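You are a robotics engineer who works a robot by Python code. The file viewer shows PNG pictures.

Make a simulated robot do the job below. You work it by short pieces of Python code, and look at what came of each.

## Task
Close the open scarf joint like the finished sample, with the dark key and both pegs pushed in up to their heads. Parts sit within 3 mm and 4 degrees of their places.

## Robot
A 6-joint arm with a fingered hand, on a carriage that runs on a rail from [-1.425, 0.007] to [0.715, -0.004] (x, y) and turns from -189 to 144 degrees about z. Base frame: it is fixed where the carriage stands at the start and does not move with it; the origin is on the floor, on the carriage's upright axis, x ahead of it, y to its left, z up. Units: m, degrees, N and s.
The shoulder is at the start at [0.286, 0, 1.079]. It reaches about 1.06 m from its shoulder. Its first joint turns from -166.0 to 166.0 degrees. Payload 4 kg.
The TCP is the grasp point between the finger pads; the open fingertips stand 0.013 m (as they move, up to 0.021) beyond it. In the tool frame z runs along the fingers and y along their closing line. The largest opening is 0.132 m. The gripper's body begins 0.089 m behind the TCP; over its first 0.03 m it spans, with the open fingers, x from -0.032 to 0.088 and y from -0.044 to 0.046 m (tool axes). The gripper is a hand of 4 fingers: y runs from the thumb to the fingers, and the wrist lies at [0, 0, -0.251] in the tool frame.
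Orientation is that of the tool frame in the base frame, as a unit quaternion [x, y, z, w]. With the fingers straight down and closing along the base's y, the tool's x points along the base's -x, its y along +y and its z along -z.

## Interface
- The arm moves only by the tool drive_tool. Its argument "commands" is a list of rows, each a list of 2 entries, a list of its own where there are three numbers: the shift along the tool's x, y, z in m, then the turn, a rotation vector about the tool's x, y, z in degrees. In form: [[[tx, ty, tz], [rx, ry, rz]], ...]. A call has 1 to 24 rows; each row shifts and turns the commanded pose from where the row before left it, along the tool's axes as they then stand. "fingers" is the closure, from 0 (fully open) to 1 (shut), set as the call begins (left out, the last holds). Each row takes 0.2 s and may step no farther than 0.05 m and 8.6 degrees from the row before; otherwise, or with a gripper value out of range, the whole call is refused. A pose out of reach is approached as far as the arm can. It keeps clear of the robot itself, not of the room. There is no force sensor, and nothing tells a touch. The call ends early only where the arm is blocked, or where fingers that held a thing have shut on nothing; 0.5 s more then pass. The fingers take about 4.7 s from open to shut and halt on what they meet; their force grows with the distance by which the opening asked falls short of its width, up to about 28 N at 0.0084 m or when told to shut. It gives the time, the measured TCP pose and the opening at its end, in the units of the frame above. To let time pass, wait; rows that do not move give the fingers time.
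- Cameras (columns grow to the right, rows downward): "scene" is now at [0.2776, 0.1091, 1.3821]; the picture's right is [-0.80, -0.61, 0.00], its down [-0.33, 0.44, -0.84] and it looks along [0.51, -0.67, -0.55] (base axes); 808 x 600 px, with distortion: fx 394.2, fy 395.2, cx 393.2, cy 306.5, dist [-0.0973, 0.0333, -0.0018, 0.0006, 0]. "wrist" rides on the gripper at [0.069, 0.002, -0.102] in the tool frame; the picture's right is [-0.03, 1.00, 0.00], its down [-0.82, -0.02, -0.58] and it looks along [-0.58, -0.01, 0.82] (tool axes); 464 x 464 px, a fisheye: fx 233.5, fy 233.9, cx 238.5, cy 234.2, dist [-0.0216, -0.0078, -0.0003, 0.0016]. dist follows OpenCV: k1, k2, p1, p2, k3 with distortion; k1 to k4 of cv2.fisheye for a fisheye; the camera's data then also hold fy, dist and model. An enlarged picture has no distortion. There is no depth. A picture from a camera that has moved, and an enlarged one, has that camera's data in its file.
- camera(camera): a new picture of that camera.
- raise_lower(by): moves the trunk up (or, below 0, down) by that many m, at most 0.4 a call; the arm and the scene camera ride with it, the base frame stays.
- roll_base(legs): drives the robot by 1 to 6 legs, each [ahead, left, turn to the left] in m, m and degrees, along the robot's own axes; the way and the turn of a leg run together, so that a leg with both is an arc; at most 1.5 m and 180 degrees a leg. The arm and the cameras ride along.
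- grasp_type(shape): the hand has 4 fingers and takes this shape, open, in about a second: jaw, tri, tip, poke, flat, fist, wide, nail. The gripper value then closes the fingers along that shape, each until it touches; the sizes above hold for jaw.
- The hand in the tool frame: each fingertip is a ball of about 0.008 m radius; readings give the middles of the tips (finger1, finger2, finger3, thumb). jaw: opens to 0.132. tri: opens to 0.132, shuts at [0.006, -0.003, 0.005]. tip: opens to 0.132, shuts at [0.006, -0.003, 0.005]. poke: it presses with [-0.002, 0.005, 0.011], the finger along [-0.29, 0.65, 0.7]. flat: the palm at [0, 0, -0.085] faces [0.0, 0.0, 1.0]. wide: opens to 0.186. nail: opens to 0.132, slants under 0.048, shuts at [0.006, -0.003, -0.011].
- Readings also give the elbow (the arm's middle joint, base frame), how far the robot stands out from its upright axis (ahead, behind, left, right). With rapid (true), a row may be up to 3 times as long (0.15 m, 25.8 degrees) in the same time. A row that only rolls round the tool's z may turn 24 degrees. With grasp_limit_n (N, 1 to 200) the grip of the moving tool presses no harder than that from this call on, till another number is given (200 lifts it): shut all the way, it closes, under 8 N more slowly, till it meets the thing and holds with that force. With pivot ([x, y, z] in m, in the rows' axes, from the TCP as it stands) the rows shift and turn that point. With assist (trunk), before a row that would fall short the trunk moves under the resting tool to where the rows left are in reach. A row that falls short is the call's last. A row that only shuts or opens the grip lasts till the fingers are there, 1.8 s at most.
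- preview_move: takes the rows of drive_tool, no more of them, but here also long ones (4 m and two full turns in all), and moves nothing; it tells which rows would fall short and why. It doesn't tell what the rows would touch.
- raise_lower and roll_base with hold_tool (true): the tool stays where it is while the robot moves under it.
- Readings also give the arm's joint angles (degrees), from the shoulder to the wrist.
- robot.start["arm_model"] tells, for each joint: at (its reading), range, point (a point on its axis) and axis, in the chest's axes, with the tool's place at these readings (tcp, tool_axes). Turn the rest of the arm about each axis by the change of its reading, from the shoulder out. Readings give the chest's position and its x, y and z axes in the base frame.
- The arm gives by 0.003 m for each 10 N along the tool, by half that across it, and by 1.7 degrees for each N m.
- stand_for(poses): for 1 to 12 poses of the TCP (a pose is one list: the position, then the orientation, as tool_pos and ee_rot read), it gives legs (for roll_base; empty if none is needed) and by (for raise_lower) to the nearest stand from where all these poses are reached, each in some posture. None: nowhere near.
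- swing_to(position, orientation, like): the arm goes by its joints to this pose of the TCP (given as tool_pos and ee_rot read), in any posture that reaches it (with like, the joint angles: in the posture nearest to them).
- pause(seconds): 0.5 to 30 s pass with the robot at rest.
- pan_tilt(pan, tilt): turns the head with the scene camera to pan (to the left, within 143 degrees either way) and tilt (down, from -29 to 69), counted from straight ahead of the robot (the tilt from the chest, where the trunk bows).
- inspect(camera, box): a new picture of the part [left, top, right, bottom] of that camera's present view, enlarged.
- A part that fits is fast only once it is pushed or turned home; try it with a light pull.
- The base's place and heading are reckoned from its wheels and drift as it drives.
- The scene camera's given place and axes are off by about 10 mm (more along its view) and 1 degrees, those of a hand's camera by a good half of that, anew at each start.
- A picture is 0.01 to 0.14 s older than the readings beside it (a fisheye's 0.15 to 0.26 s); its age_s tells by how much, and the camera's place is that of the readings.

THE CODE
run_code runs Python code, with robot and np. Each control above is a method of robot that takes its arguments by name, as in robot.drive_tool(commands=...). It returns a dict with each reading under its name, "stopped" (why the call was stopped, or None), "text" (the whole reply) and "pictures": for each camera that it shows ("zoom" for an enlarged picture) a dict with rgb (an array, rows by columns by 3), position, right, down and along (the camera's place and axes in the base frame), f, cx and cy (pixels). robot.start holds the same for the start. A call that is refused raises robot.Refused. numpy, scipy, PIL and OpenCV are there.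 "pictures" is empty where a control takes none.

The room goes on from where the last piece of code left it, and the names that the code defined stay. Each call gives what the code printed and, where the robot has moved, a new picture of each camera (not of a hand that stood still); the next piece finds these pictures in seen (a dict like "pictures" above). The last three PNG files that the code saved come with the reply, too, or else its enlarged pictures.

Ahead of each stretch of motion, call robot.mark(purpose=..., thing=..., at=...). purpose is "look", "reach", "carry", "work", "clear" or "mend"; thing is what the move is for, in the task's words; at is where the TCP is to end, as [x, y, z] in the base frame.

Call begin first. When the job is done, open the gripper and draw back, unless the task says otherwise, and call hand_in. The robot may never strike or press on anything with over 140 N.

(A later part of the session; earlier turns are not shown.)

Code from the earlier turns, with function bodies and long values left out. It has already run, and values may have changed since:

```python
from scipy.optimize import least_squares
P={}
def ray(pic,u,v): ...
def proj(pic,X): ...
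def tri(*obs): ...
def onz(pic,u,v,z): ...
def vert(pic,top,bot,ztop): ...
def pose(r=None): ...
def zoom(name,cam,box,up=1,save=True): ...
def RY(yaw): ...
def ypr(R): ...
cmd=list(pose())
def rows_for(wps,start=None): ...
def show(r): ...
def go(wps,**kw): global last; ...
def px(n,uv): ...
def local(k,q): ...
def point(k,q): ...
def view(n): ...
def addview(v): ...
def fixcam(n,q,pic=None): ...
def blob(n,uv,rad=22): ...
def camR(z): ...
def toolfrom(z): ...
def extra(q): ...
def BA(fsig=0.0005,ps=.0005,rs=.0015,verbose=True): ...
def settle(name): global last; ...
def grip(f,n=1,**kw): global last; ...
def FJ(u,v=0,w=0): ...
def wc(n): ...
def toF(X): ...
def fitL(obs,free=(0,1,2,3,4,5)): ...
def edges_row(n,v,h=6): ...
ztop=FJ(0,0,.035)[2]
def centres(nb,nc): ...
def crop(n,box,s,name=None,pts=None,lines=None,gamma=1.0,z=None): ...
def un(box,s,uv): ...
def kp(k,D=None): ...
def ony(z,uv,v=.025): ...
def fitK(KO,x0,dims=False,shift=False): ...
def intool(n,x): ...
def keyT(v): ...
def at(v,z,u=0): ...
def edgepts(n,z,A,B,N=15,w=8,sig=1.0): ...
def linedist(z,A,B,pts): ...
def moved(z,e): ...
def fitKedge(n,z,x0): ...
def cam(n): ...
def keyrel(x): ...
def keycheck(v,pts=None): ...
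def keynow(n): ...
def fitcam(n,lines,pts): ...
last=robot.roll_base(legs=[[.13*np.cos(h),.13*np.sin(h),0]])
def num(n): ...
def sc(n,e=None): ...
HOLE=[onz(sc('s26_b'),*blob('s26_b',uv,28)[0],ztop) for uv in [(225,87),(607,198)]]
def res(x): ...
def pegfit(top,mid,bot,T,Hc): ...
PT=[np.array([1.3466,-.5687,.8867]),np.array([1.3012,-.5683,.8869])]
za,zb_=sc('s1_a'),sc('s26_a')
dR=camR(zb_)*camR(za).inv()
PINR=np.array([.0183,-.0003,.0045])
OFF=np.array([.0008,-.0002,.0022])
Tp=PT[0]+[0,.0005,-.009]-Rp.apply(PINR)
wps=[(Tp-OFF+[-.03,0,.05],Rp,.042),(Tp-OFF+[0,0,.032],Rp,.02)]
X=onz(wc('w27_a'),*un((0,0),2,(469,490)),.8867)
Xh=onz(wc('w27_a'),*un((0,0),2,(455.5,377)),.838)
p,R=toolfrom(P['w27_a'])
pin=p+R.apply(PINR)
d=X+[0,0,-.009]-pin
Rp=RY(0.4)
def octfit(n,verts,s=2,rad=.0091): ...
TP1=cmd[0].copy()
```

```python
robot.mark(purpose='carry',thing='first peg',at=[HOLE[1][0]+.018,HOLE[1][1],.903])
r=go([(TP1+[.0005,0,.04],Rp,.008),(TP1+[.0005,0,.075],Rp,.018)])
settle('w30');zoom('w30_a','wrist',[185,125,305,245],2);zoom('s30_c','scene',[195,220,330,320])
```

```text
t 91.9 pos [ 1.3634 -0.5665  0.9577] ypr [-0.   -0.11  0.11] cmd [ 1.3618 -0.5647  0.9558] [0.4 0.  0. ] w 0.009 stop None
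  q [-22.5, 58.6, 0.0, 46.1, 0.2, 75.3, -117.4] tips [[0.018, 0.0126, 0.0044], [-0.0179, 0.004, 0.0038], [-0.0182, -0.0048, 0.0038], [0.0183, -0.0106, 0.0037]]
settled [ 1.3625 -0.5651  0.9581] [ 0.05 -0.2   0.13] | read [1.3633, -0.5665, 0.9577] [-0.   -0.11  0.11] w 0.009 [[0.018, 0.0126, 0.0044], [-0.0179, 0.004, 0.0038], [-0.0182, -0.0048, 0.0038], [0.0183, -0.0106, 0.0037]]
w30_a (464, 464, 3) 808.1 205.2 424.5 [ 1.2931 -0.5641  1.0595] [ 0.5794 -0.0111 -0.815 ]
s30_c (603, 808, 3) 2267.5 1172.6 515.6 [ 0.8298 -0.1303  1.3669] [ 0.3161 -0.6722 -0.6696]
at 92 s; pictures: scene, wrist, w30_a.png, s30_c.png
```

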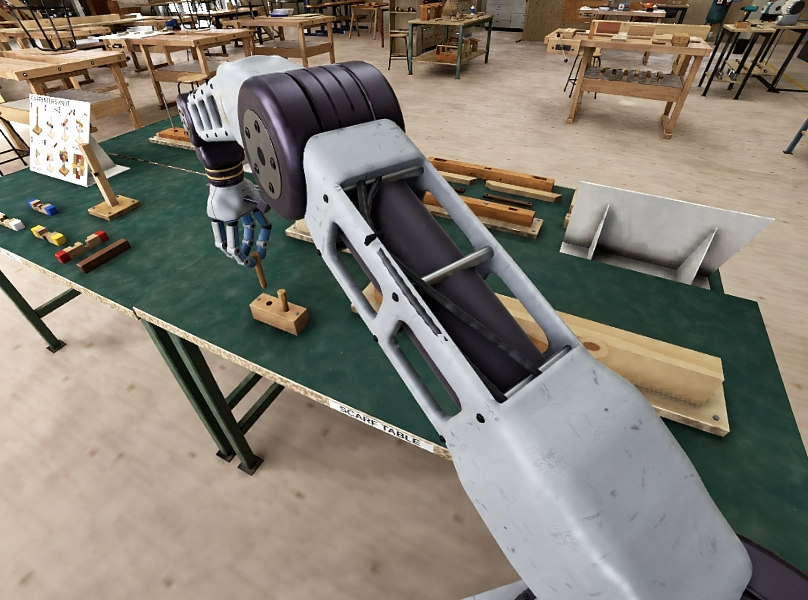

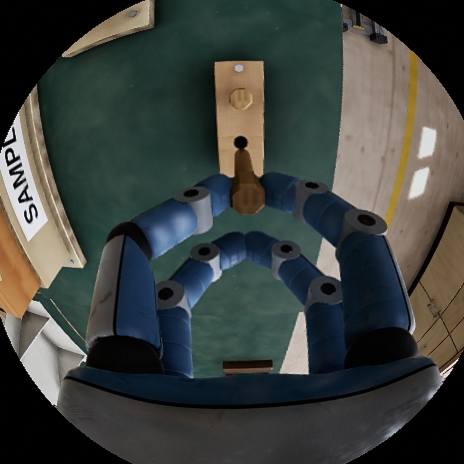

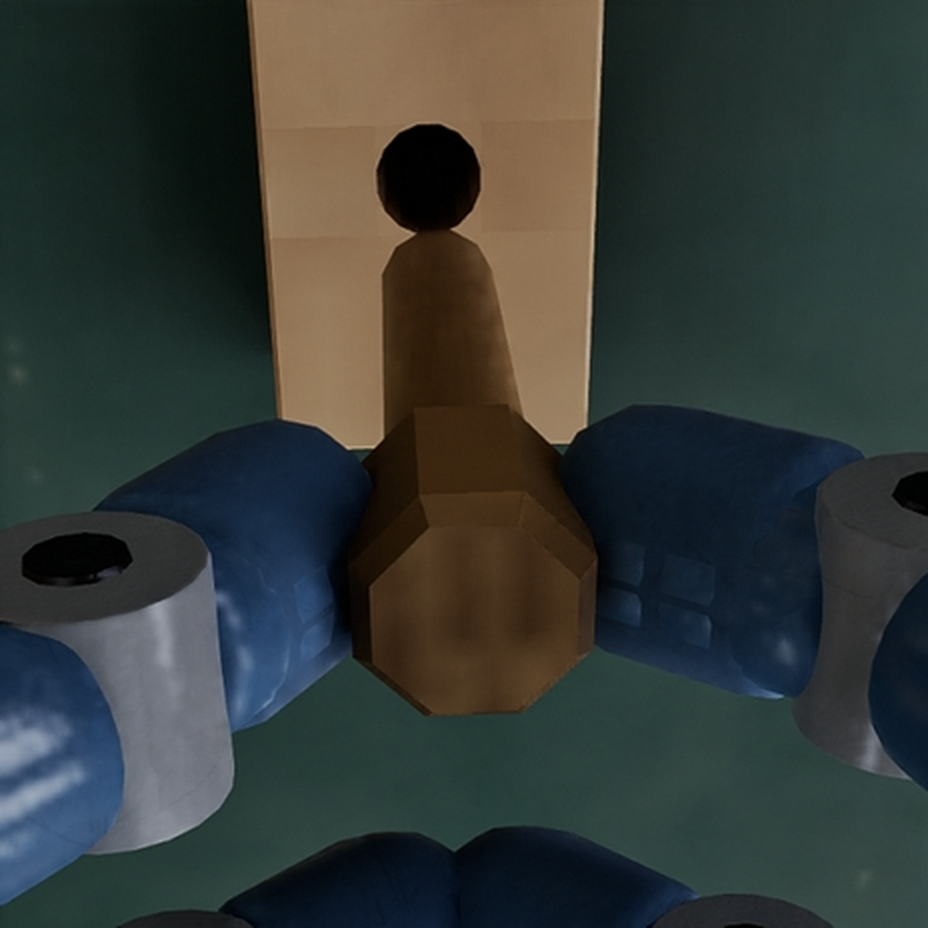

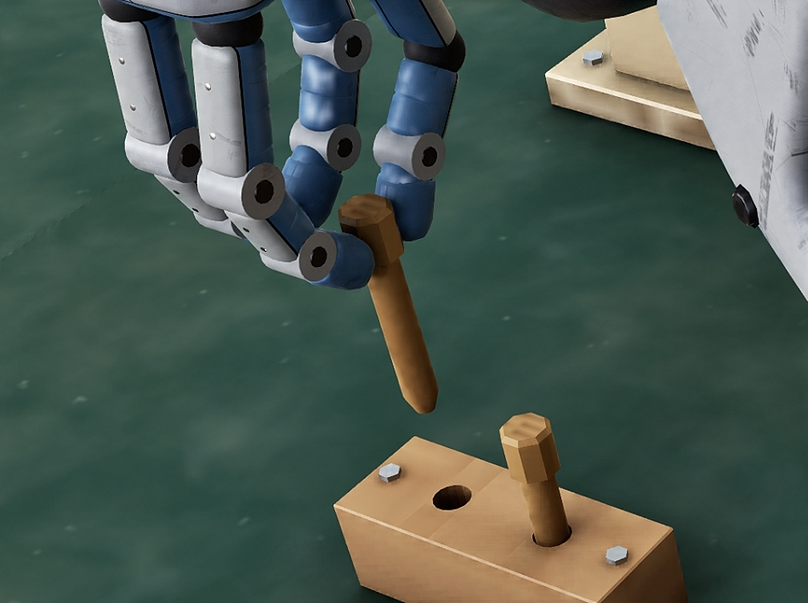

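```python
T_,B_=vert(sc('s30_c'),(366,206),(425,409),.8867+.075);print(T_,B_,T_[2]-B_[2]);LP=T_[2]-B_[2]
assert .07<LP<.09
Th=np.array([HOLE[1][0]+.0172,HOLE[1][1]-.0005,ztop+.007+LP-.004]);OFF=np.array([.001,-.0008,.002]);print(Th)
c0=cmd[0].copy();Rp=RY(0.2)
wps=[(c0+[-.005,-.003,.03],Rp,.03),(c0+[-.04,-.014,.042],Rp,.04),(np.r_[Th[:2]+[.03,.008],.993],Rp,.042),(Th-OFF+[.004,.001,.01],Rp,.016),(Th-OFF,Rp,.006)]
print(robot.preview_move(commands=rows_for(wps)[0])['text'])
r=go(wps)
settle('w31');zoom('w31_a','wrist',[185,115,305,235],2);zoom('s31_c','scene',[500,255,635,355])
```

```text
[ 1.3472 -0.5691  0.9617] [ 1.3473 -0.5689  0.8774] 0.08431173342519682
[ 0.8181 -0.7155  0.976 ]
every row is in reach
fingertips at the last pose, as now bent (base frame): [[0.8, -0.701, 0.971], [0.836, -0.71, 0.971], [0.836, -0.719, 0.971], [0.8, -0.726, 0.971]]
t 96.5 pos [ 0.8171 -0.7137  0.9762] ypr [-0.23  0.23  0.23] cmd [ 0.8171 -0.7147  0.974 ] [0.2 0.  0. ] w 0.009 stop None
  q [25.6, 23.4, 0.0, 109.1, -0.2, 47.6, -164.9] tips [[0.018, 0.0126, 0.0044], [-0.0179, 0.004, 0.0038], [-0.0182, -0.0048, 0.0038], [0.0183, -0.0106, 0.0037]]
settled [ 0.8186 -0.7127  0.9765] [-0.34  0.11  0.07] | read [0.8173, -0.7138, 0.9765] [-0.23  0.23  0.11] w 0.009 [[0.018, 0.0126, 0.0044], [-0.0179, 0.004, 0.0038], [-0.0182, -0.0048, 0.0038], [0.0183, -0.0106, 0.0037]]
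w31_a (464, 464, 3) 791.4 205.4 461.1 [ 0.7498 -0.7111  1.0783] [ 0.5749 -0.0159 -0.8181]
s31_c (603, 808, 3) 2229.5 -607.9 308.0 [ 0.8298 -0.1303  1.3669] [ 0.3161 -0.6722 -0.6696]
at 97 s; pictures: scene, wrist, w31_a.png, s31_c.png
```

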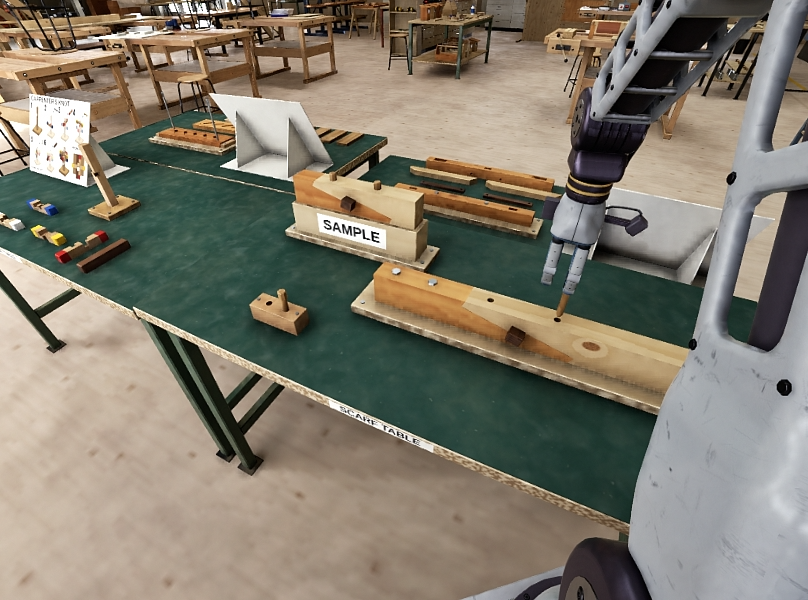

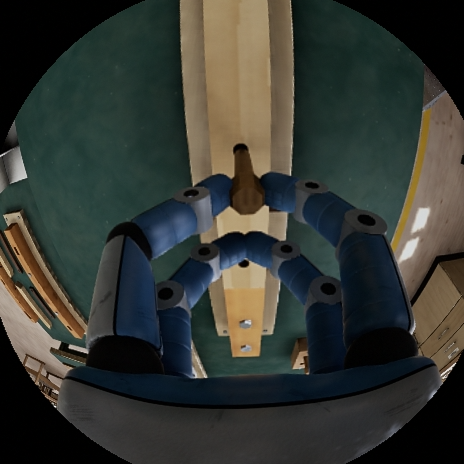

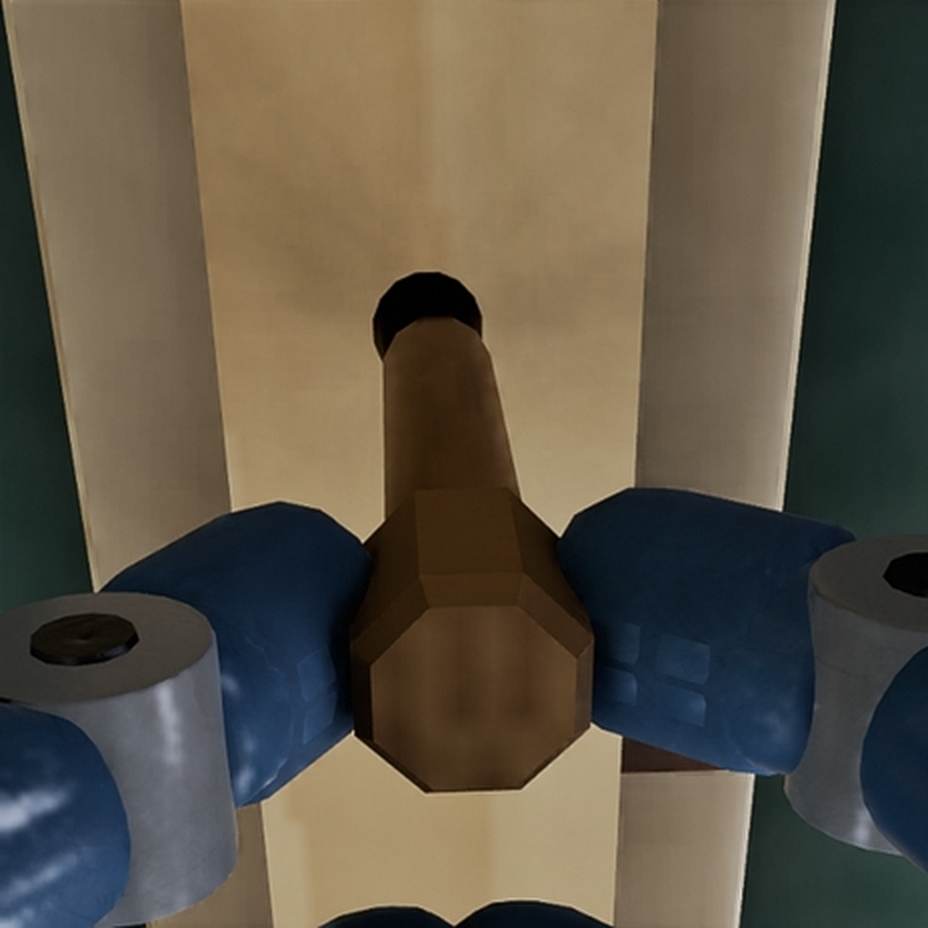

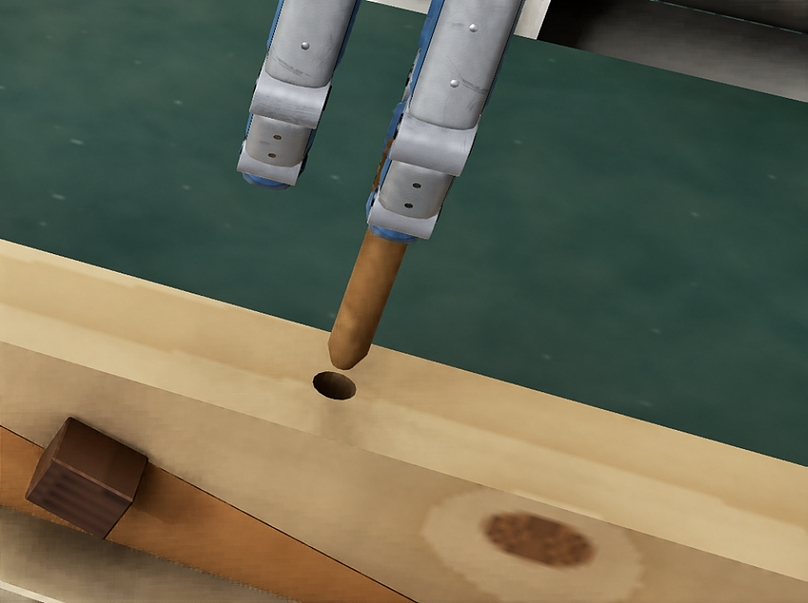

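```python
def pegoff(n,holeuv,zs,w=7):
    z=cam(n);Hc=onz(z,*holeuv,ztop);d=Hc-z['position'];side=np.array([-d[1],d[0],0]);side/=np.linalg.norm(side);nr=np.cross(side,[0,0,1]);fits=[]
    for sg in(1,-1):
        pts=edgepts(n,z,Hc+sg*.006*side+[0,0,zs[0]],Hc+sg*.006*side+[0,0,zs[1]],N=15,w=w);X=[]
        for uv in pts:
            p,dd=ray(z,*uv);X.append(p+dd*((Hc-p)@nr)/(dd@nr)-Hc)
        X=np.array(X);fits.append(np.polyfit(X[:,2],X@side,1))
    f=np.mean(fits,0);zm=np.mean(zs)
    print(n,'hole',Hc,'side',side.round(2),'dia %.2f'%(1e3*(np.polyval(fits[0],zm)-np.polyval(fits[1],zm))),'offset mm at low %.2f, high %.2f; lean %.2f deg'%(1e3*np.polyval(f,zs[0]),1e3*np.polyval(f,zs[1]),np.degrees(f[0])))
pegoff('s31_c',(334.6,385.7),(.02,.055))
pegoff('w31_a',un((0,0),2,(427.5,326)),(.024,.05),5)
```

```text
s31_c hole [ 0.8    -0.7149  0.8887] side [ 1.   -0.06  0.  ] dia 11.78 offset mm at low 0.48, high 0.65; lean 0.28 deg
w31_a hole [ 0.8008 -0.7139  0.8887] side [-0.02  1.    0.  ] dia 11.99 offset mm at low 0.91, high 0.90; lean -0.02 deg
at 97 s; pictures: none, as the robot has not moved
```

```python
c0=cmd[0].copy()
robot.mark(purpose='work',thing='first peg',at=(Th+[0,0,-.074]).tolist())
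r=go([(c0+[-.0006,-.0009,-.005],Rp,.005),(c0+[-.0006,-.0009,-.024],Rp,.004)])
settle('w32');zoom('w32_a','wrist',[185,115,305,235],2);zoom('s32_c','scene',[500,255,635,355])
pegoff('s32_c',(334.6,385.7),(.01,.035))
```

```text
t 98.7 pos [ 0.8181 -0.7144  0.9508] ypr [-0.23  0.23  0.23] cmd [ 0.8165 -0.7156  0.95  ] [0.2 0.  0. ] w 0.009 stop None
  q [25.7, 25.6, 0.0, 109.9, -0.2, 44.6, -165.0] tips [[0.018, 0.0126, 0.0044], [-0.0179, 0.004, 0.0038], [-0.0182, -0.0048, 0.0038], [0.0183, -0.0106, 0.0037]]
settled [ 0.8176 -0.7148  0.9536] [-0.39  0.03  0.  ] | read [0.8181, -0.7143, 0.9508] [-0.23  0.23  0.23] w 0.009 [[0.018, 0.0126, 0.0044], [-0.0179, 0.004, 0.0038], [-0.0182, -0.0048, 0.0038], [0.0183, -0.0106, 0.0037]]
w32_a (464, 464, 3) 791.4 205.4 461.1 [ 0.7487 -0.713   1.0553] [ 0.576  -0.0174 -0.8173]
s32_c (603, 808, 3) 2229.5 -607.9 308.0 [ 0.8298 -0.1303  1.3669] [ 0.3161 -0.6722 -0.6695]
s32_c hole [ 0.8    -0.7149  0.8887] side [ 1.   -0.06  0.  ] dia 11.76 offset mm at low 0.16, high 0.10; lean -0.12 deg
at 99 s; pictures: scene, wrist, w32_a.png, s32_c.png
```

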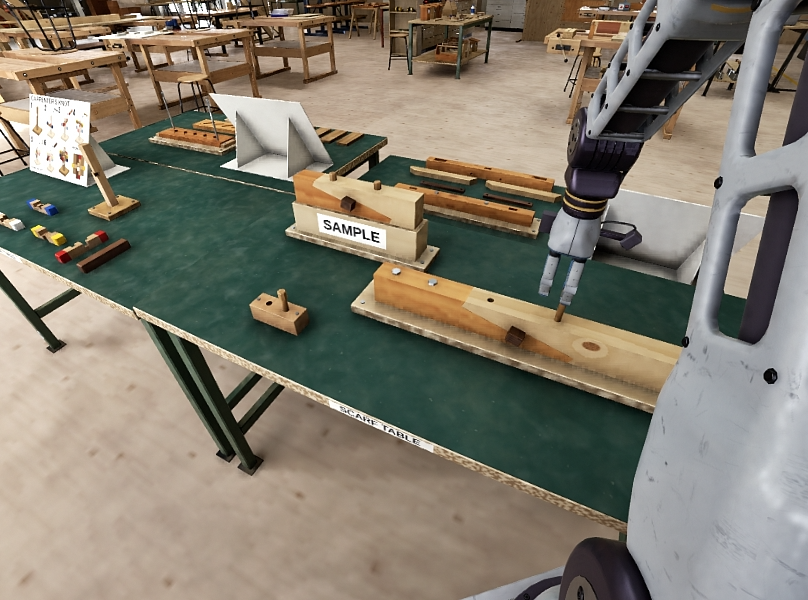

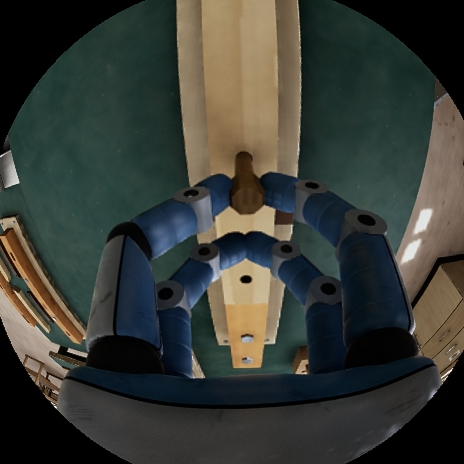

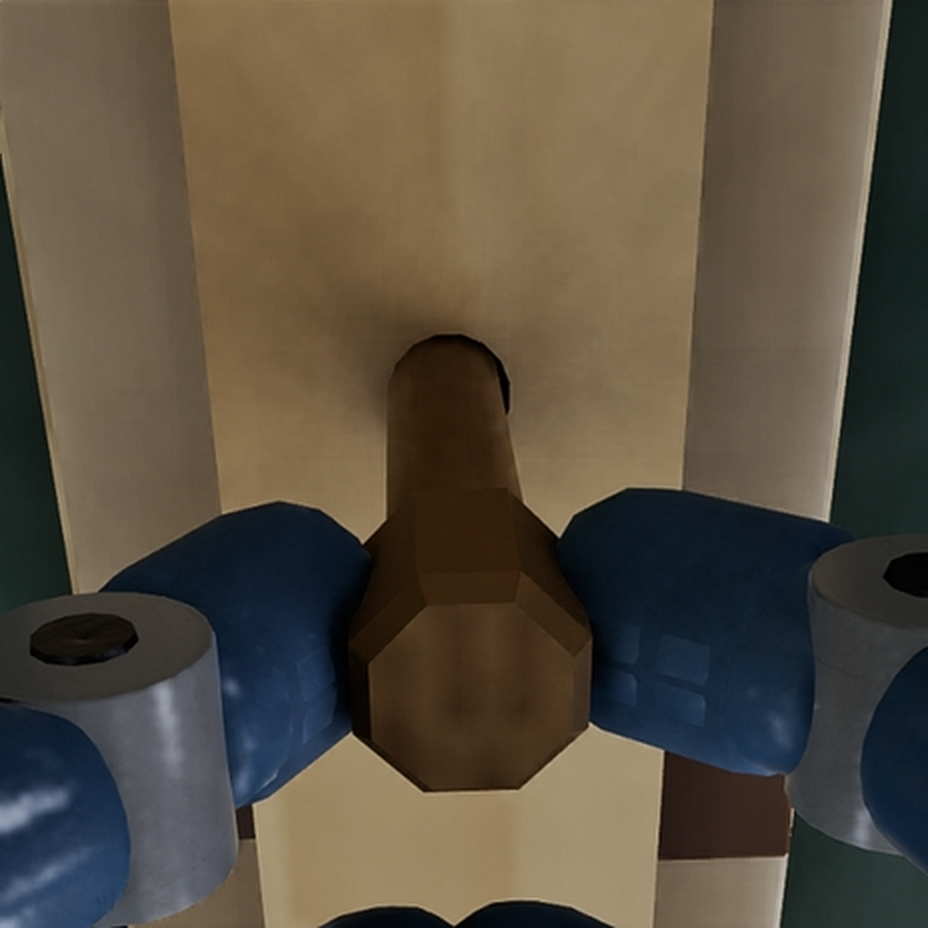

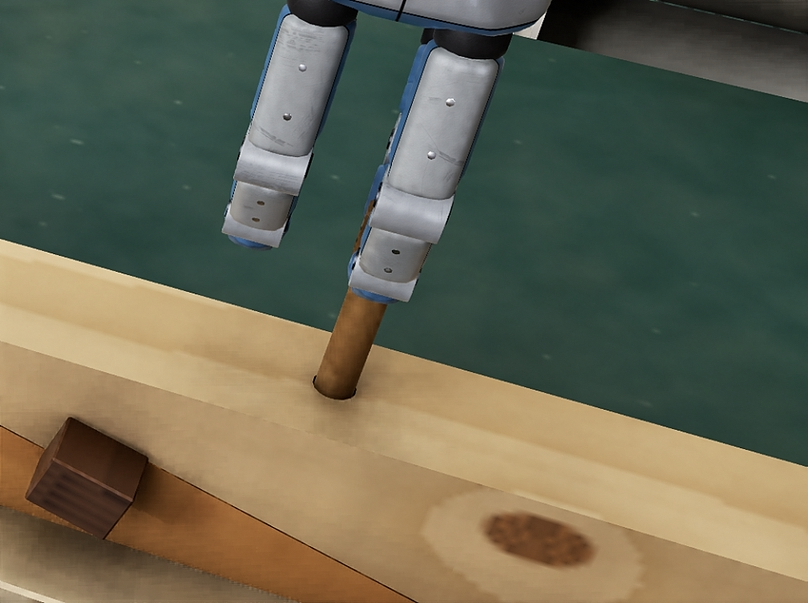

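```python
c0=cmd[0].copy()
r=go([(c0+[0,.0005,-.005],Rp,.005),(np.r_[c0[:2]+[0,.0005],.912],Rp,.0045),(np.r_[c0[:2]+[0,.0005],.9008],Rp,.003)])
settle('w33');zoom('w33_a','wrist',[200,145,290,235],2);zoom('s33_c','scene',[500,255,635,355])
```

```text
t 102.3 pos [ 0.8175 -0.7144  0.9038] ypr [-0.23  0.11  0.11] cmd [ 0.8165 -0.7151  0.9008] [0.2 0.  0. ] w 0.0088 stop None
  q [25.7, 30.1, 0.0, 111.8, -0.2, 38.2, -165.0] tips [[0.018, 0.0126, 0.0044], [-0.0179, 0.004, 0.0038], [-0.0182, -0.0048, 0.0038], [0.0183, -0.0106, 0.0037]]
settled [ 0.8175 -0.7141  0.9035] [-0.39  0.   -0.01] | read [0.8175, -0.7144, 0.9038] [-0.23  0.12  0.23] w 0.0088 [[0.018, 0.0126, 0.0044], [-0.0179, 0.004, 0.0038], [-0.0182, -0.0048, 0.0038], [0.0183, -0.0106, 0.0037]]
w33_a (464, 464, 3) 1121.0 197.3 459.9 [ 0.7485 -0.7123  1.0052] [ 0.5763 -0.0176 -0.817 ]
s33_c (603, 808, 3) 2229.5 -607.9 308.0 [ 0.8298 -0.1302  1.3669] [ 0.3161 -0.6722 -0.6695]
at 103 s; pictures: scene, wrist, w33_a.png, s33_c.png
```

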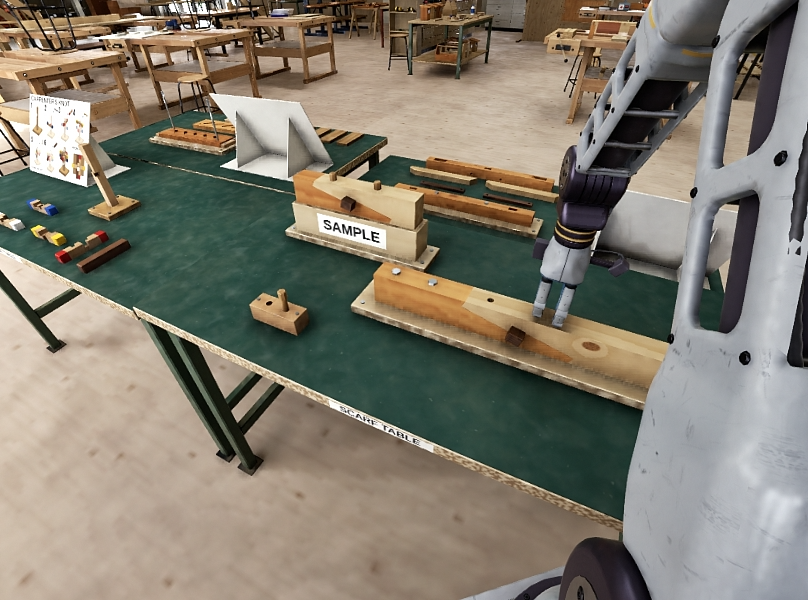

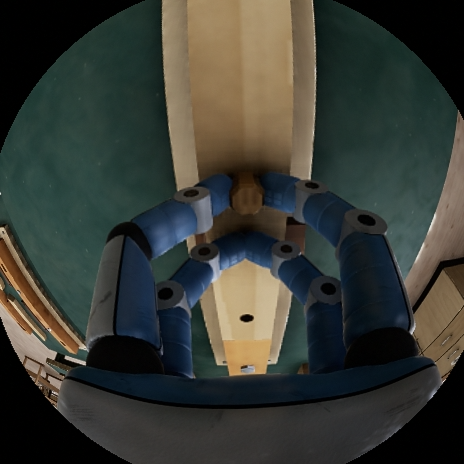

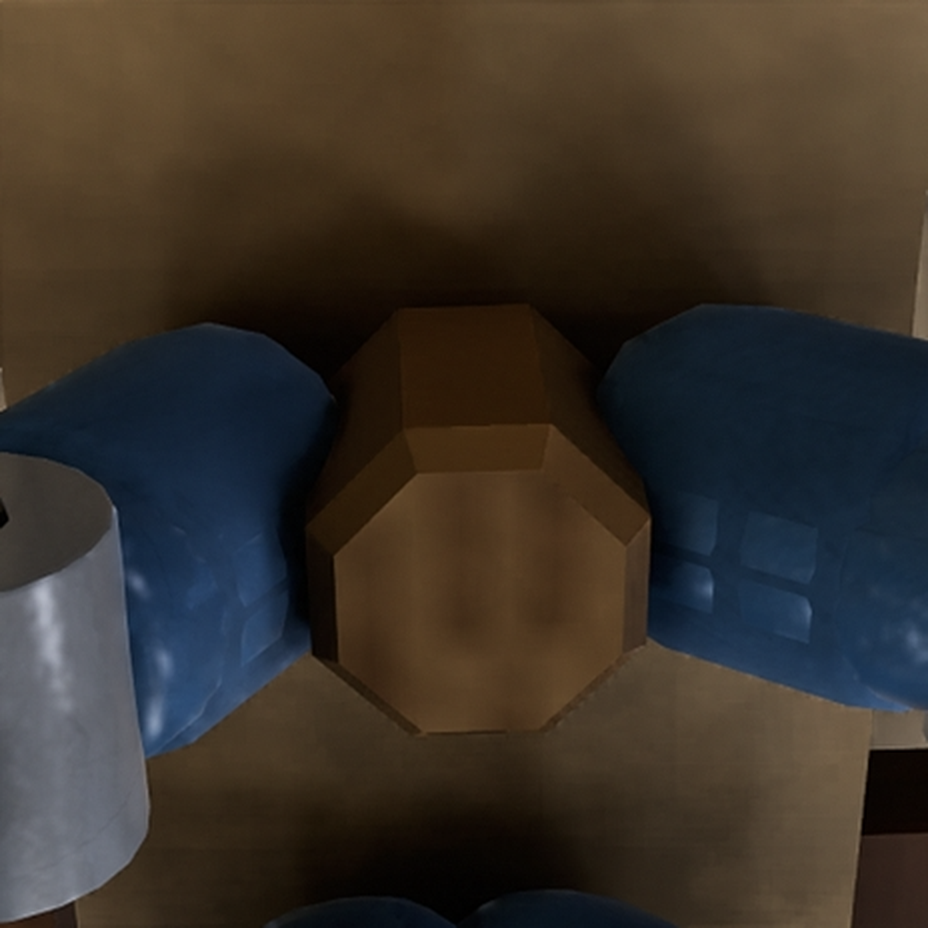

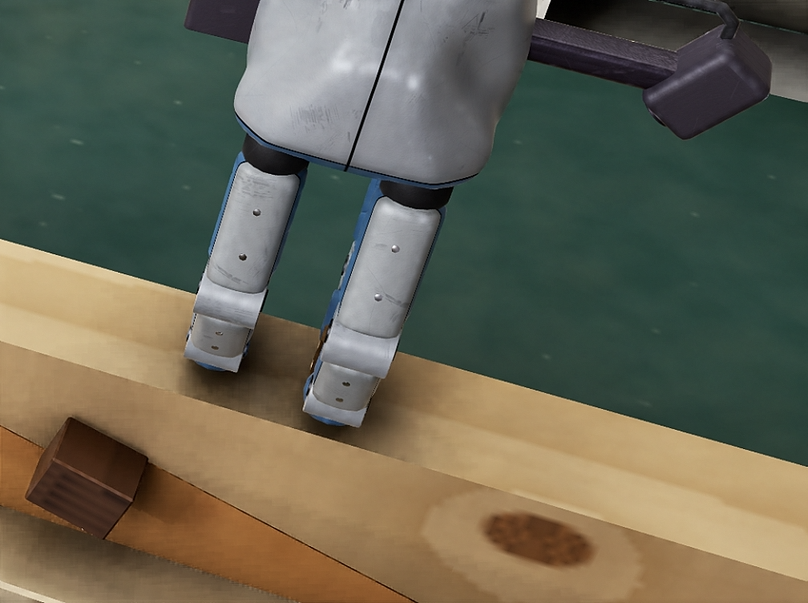

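```python
c0=cmd[0].copy()
r=go([(c0+[0,0,-.004],Rp,.0014)])
robot.mark(purpose='clear',thing='first peg',at=(c0+[0,0,.04]).tolist())
r=go([(c0+[0,0,.001],Rp,.0017)],fingers=1.0) if False else None
grip(0.72)
assert last['gripper_width']>.028
r=go([(c0+[0,0,.03],Rp,.012),(c0+[.04,.012,.046],Rp,.03),(c0+[.13,.04,.046],Rp,.045)])
zoom('s34_c','scene',[500,255,635,355]);crop('s34_c',(280,300,410,420),7)
```

```text
t 103.6 pos [ 0.8174 -0.7144  0.9036] ypr [-0.34 -0.11  0.11] cmd [ 0.8165 -0.7151  0.8968] [0.2 0.  0. ] w 0.0089 stop None
  q [25.8, 30.1, 0.0, 111.8, 0.1, 38.1, -165.3] tips [[0.018, 0.0126, 0.0044], [-0.0179, 0.004, 0.0038], [-0.0182, -0.0048, 0.0038], [0.0183, -0.0106, 0.0037]]
t 105.9 pos [ 0.8165 -0.7158  0.9023] ypr [-0.34 -0.11  0.11] cmd [ 0.8165 -0.7151  0.8968] [0.2 0.  0. ] w 0.0359 stop None
  q [25.9, 30.3, 0.0, 111.7, 0.2, 38.1, -165.4] tips [[0.0182, 0.0267, 0.0059], [-0.018, 0.02, 0.003], [-0.0182, -0.025, 0.0038], [0.018, -0.0224, 0.0043]]
t 108.0 pos [ 0.9464 -0.6769  0.9488] ypr [-0.34  0.23 -0.  ] cmd [ 0.9465 -0.6751  0.9468] [0.2 0.  0. ] w 0.0362 stop None
  q [10.8, 27.1, 0.0, 107.9, -0.2, 45.1, -150.1] tips [[0.0187, 0.0275, 0.0058], [-0.0183, 0.0255, 0.0046], [-0.0185, -0.0276, 0.0058], [0.0182, -0.0275, 0.0062]]
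s34_c (603, 808, 3) 2229.5 -607.9 308.0 [ 0.8298 -0.1303  1.3669] [ 0.316  -0.6722 -0.6695]
at 108 s; pictures: scene, wrist, s34_c.png, s34_c_c.png
```

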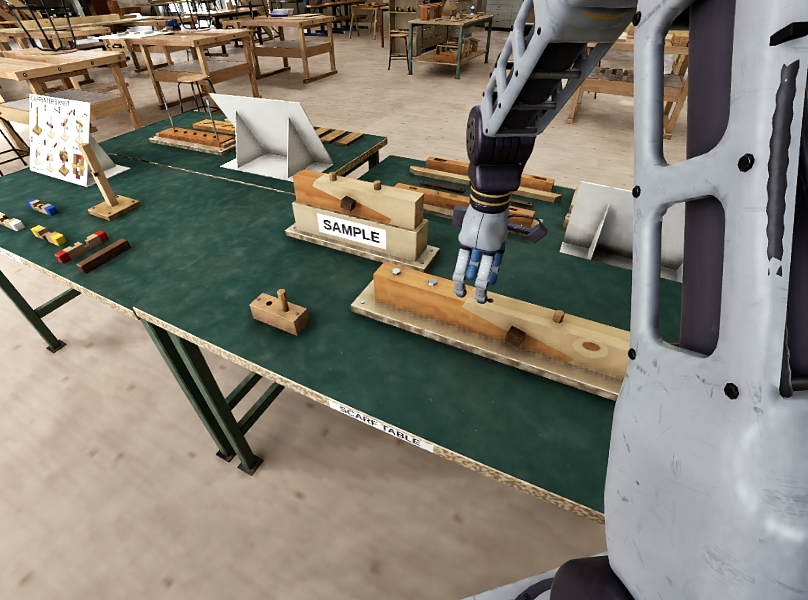

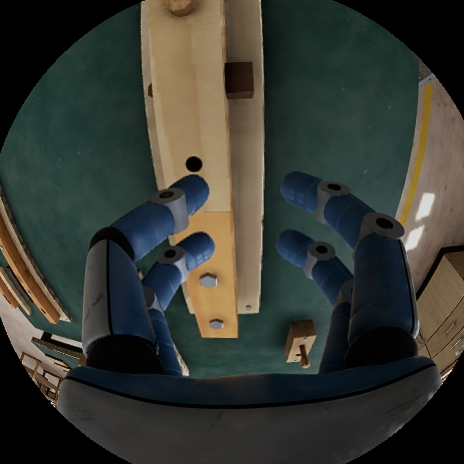

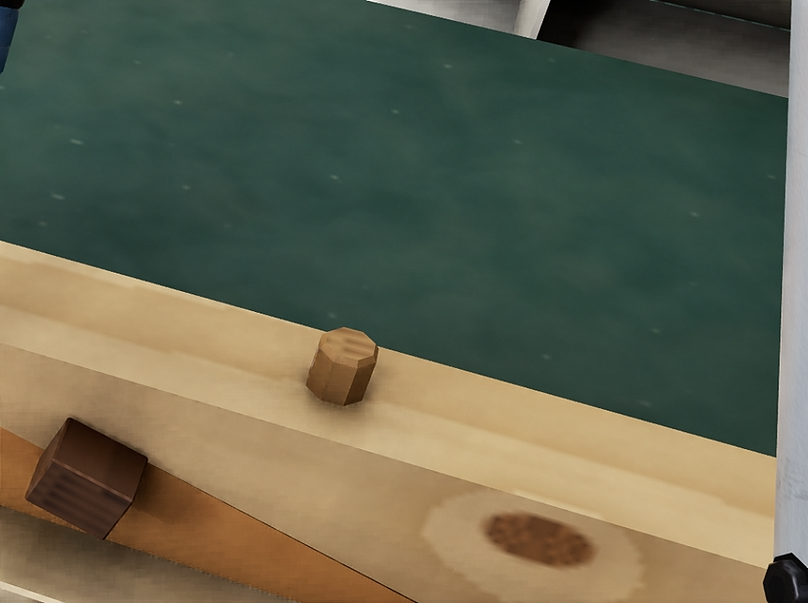

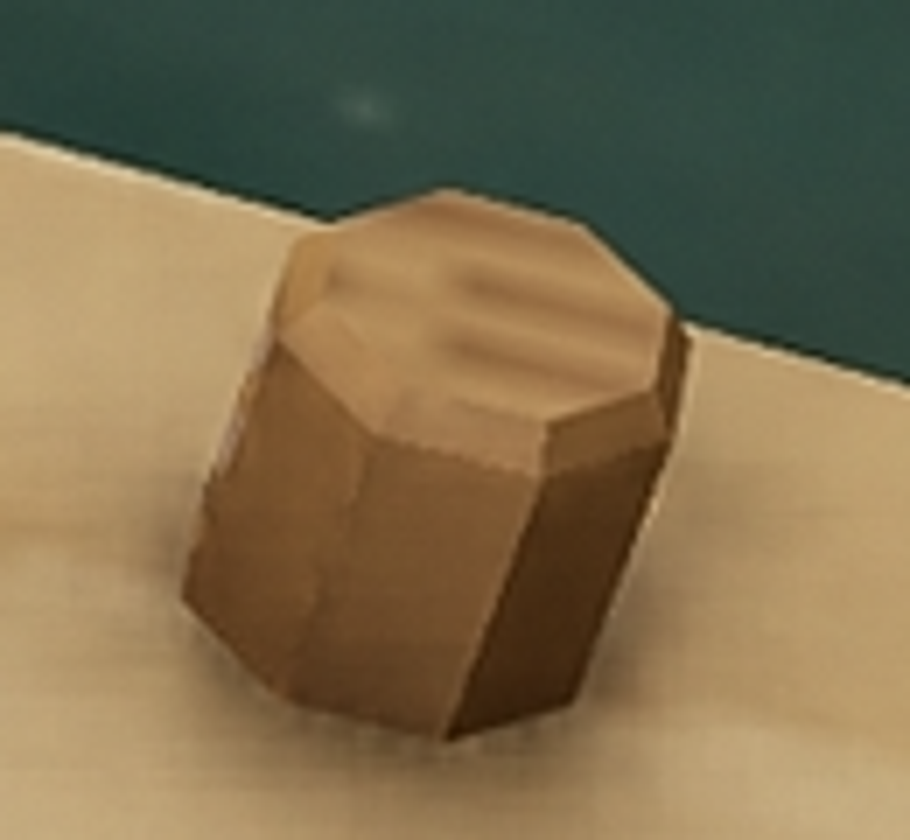

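```python
def seat(n,holeuv,box,s,verts):
    z=sc(n);Hc=onz(z,*holeuv,ztop)
    def res(x): return np.concatenate([proj(z,Hc+[x[1]+x[3]*np.cos(x[2]+i*np.pi/4),x[3]*np.sin(x[2]+i*np.pi/4),x[0]])[0]-un(box,s,uv) for i,uv in enumerate(verts)]+[[(x[3]-.0091)/.0001]])
    r=least_squares(res,[0,0,.39,.009],x_scale=.01);print('gap mm',r.x[0]*1e3,r.x[1:],r.fun.round(1))
seat('s34_c',(334.6,385.7),(280,300),7,[(182,598),(283,698),(445,742),(575,704)])
zoom('w34_a','wrist',[198,42,276,120],2)
```

```text
gap mm 0.15086143909124636 [-0.0001  0.4238  0.0091] [-0.1 -0.1 -0.2  0.   0.1  0.1  0.2 -0.1 -0.1]
w34_a (464, 464, 3) 780.7 238.8 881.5 [ 0.8764 -0.674   1.0518] [ 0.5744 -0.0166 -0.8183]
at 108 s; pictures: w34_a.png
```

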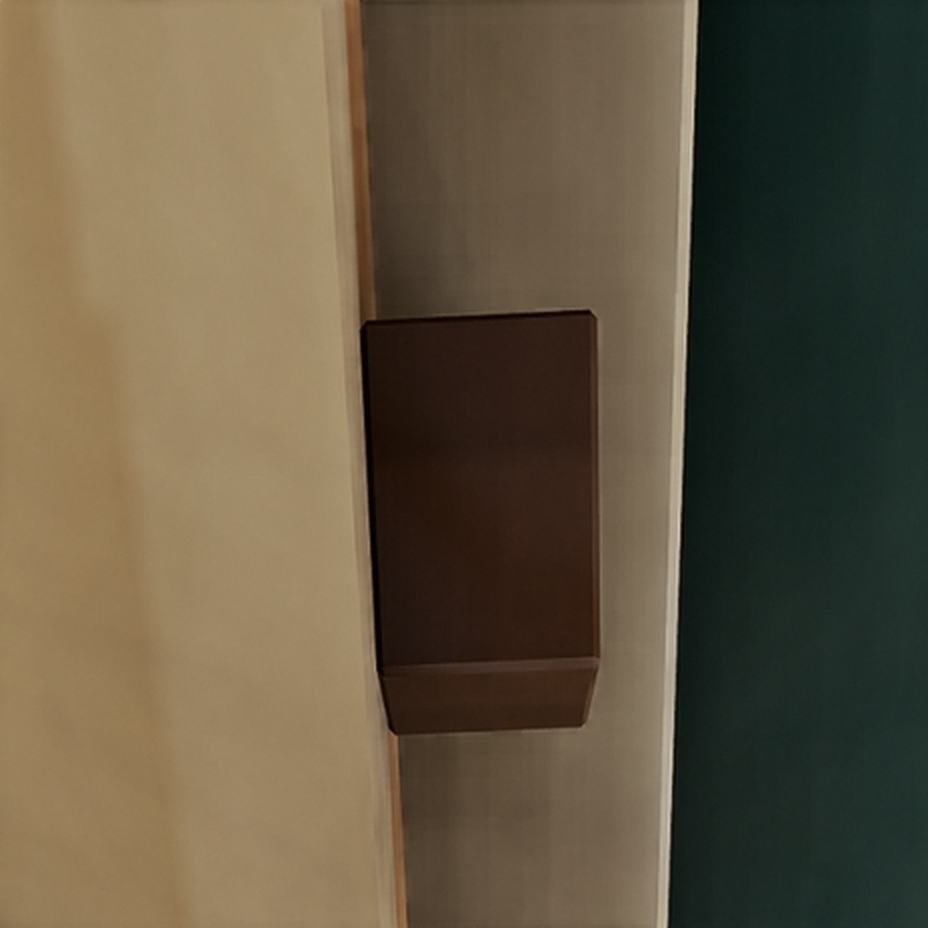

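```python
TP2=TP1+[-.045,.0003,0];Rp=RY(0.4)
robot.mark(purpose='reach',thing='second peg',at=(TP2+[.001,-.001,.002]).tolist())
r=go([(TP2+[-.03,-.008,.052],Rp,.042),(TP2+[0,0,.03],Rp,.02),(TP2,Rp,.01)],fingers=0.72)
settle('w35');zoom('w35_a','wrist',[185,125,305,245],2);zoom('s35_c','scene',[200,235,335,335])
```

```text
t 111.4 pos [ 1.3173 -0.5673  0.8835] ypr [0.23 0.11 0.11] cmd [ 1.3163 -0.5644  0.8808] [0.4 0.  0. ] w 0.0362 stop None
  q [-20.8, 55.4, 0.0, 64.6, 0.0, 60.2, -119.1] tips [[0.0187, 0.0275, 0.0058], [-0.0183, 0.0255, 0.0046], [-0.0185, -0.0276, 0.0058], [0.0182, -0.0275, 0.0062]]
settled [ 1.3174 -0.5658  0.8813] [0.13 0.06 0.1 ] | read [1.3174, -0.5672, 0.8836] [0.23 0.11 0.11] w 0.0362 [[0.0187, 0.0275, 0.0058], [-0.0183, 0.0255, 0.0046], [-0.0185, -0.0276, 0.0058], [0.0182, -0.0275, 0.0062]]
w35_a (464, 464, 3) 808.1 205.2 424.5 [ 1.2485 -0.5648  0.983 ] [ 0.5757 -0.0109 -0.8176]
s35_c (603, 808, 3) 2277.6 1145.0 427.6 [ 0.8298 -0.1303  1.3669] [ 0.3161 -0.6722 -0.6696]
at 112 s; pictures: scene, wrist, w35_a.png, s35_c.png
```

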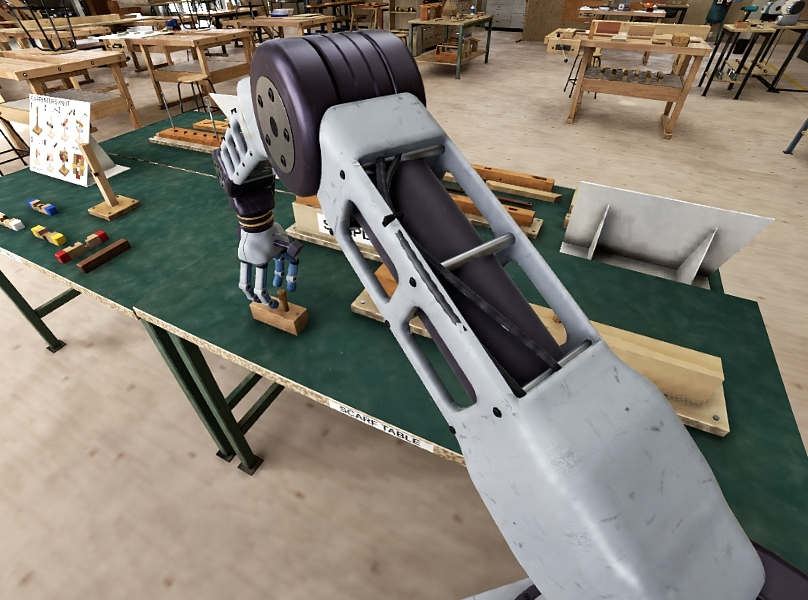

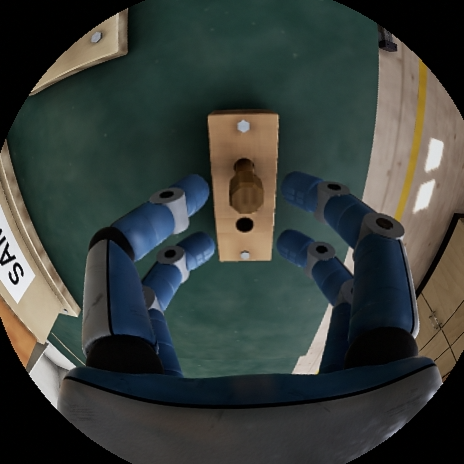

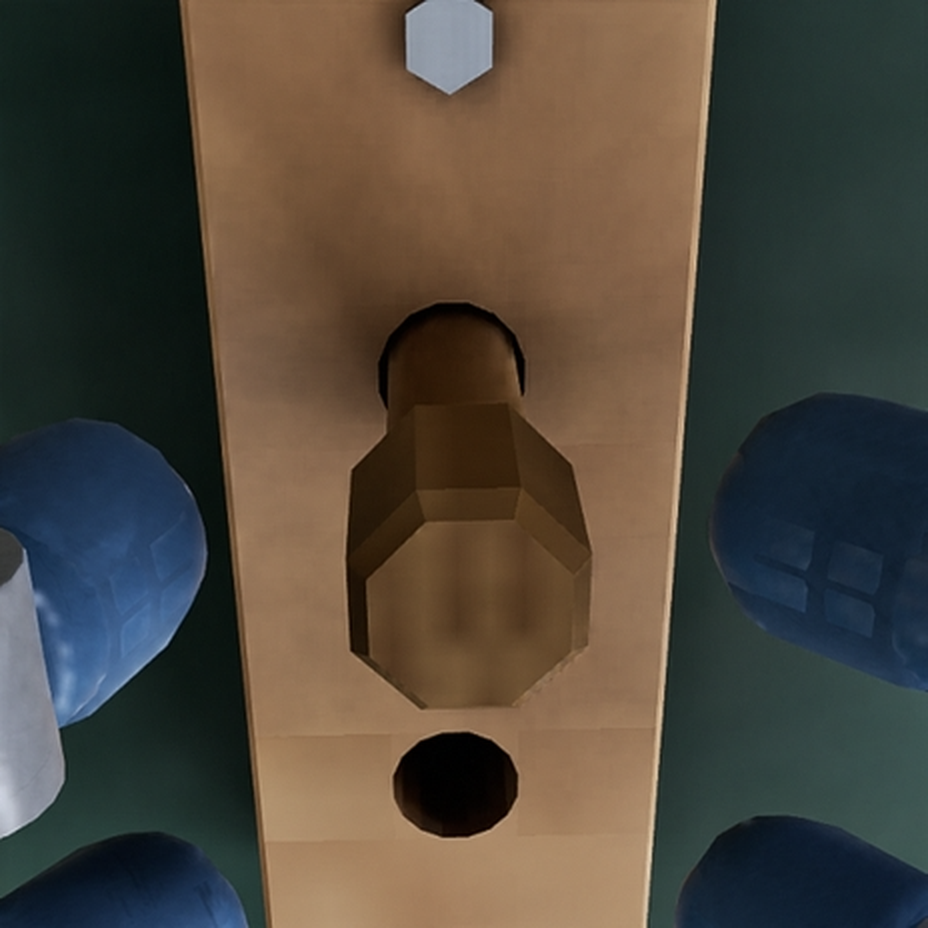

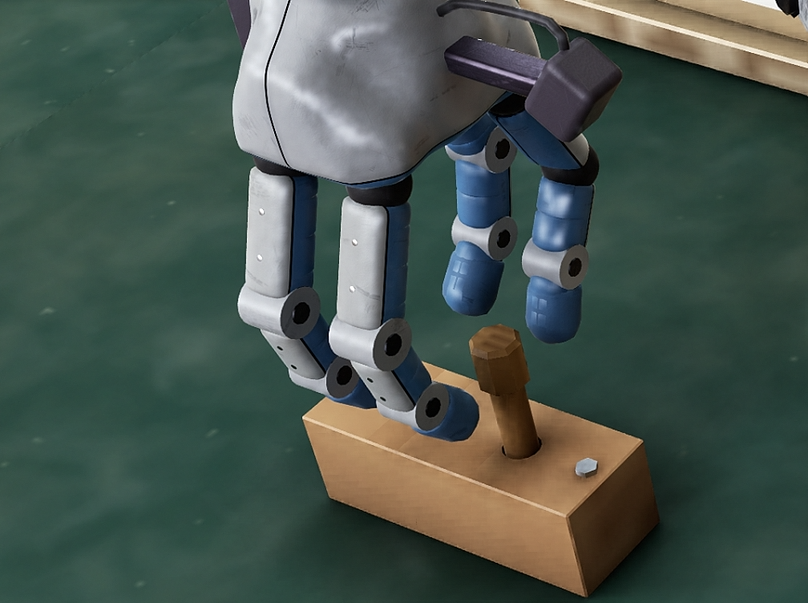

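```python
grip(1.0)
t=np.array(last['fingertips']);assert .019<t[0,1]-t[3,1]<.03
Th2=np.array([HOLE[0][0]+.0156,HOLE[0][1]-.0001,.974]);Rp2=RY(0.2)
robot.mark(purpose='carry',thing='second peg',at=[Th2[0]+.001,Th2[1],.903])
r=go([(TP2+[.0005,0,.04],Rp,.008),(TP2+[0,0,.065],Rp,.025),(TP2+[-.02,-.007,.095],Rp,.04),(TP2+[-.058,-.022,.11],Rp,.045),(np.r_[Th2[:2]+[.03,.01],.993],Rp2,.042),(Th2+[.004,.001,.01],Rp2,.016),(Th2,Rp2,.006)])
settle('w36');zoom('w36_a','wrist',[185,115,305,235],2);zoom('s36_c','scene',[425,235,560,335])
```

```text
t 114.1 pos [ 1.3174 -0.5673  0.8836] ypr [0.23 0.11 0.11] cmd [ 1.3163 -0.5644  0.8808] [0.4 0.  0. ] w 0.0084 stop None
  q [-20.8, 55.3, 0.0, 64.6, 0.0, 60.1, -119.1] tips [[0.0182, 0.0134, 0.0034], [-0.0177, 0.0041, 0.0043], [-0.0181, -0.0043, 0.0038], [0.0181, -0.0123, 0.004]]
t 119.0 pos [ 0.9424 -0.7166  0.9761] ypr [-0.11  0.    0.  ] cmd [ 0.9405 -0.7156  0.974 ] [0.2 0.  0. ] w 0.0083 stop None
  q [13.5, 28.5, 0.0, 100.4, 0.2, 51.2, -153.1] tips [[0.0182, 0.0134, 0.0034], [-0.0177, 0.0041, 0.0043], [-0.0181, -0.0043, 0.0038], [0.0181, -0.0123, 0.004]]
settled [ 0.9411 -0.7157  0.9773] [-0.44 -0.15  0.08] | read [0.9426, -0.7166, 0.9763] [-0.23  0.    0.  ] w 0.0083 [[0.0182, 0.0134, 0.0034], [-0.0177, 0.0041, 0.0043], [-0.0181, -0.0043, 0.0038], [0.0181, -0.0123, 0.004]]
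w36_a (464, 464, 3) 791.4 205.4 461.1 [ 0.8719 -0.714   1.0788] [ 0.5785 -0.0168 -0.8155]
s36_c (603, 808, 3) 2306.9 -186.4 428.4 [ 0.8298 -0.1303  1.3669] [ 0.3161 -0.6722 -0.6696]
at 119 s; pictures: scene, wrist, w36_a.png, s36_c.png
```

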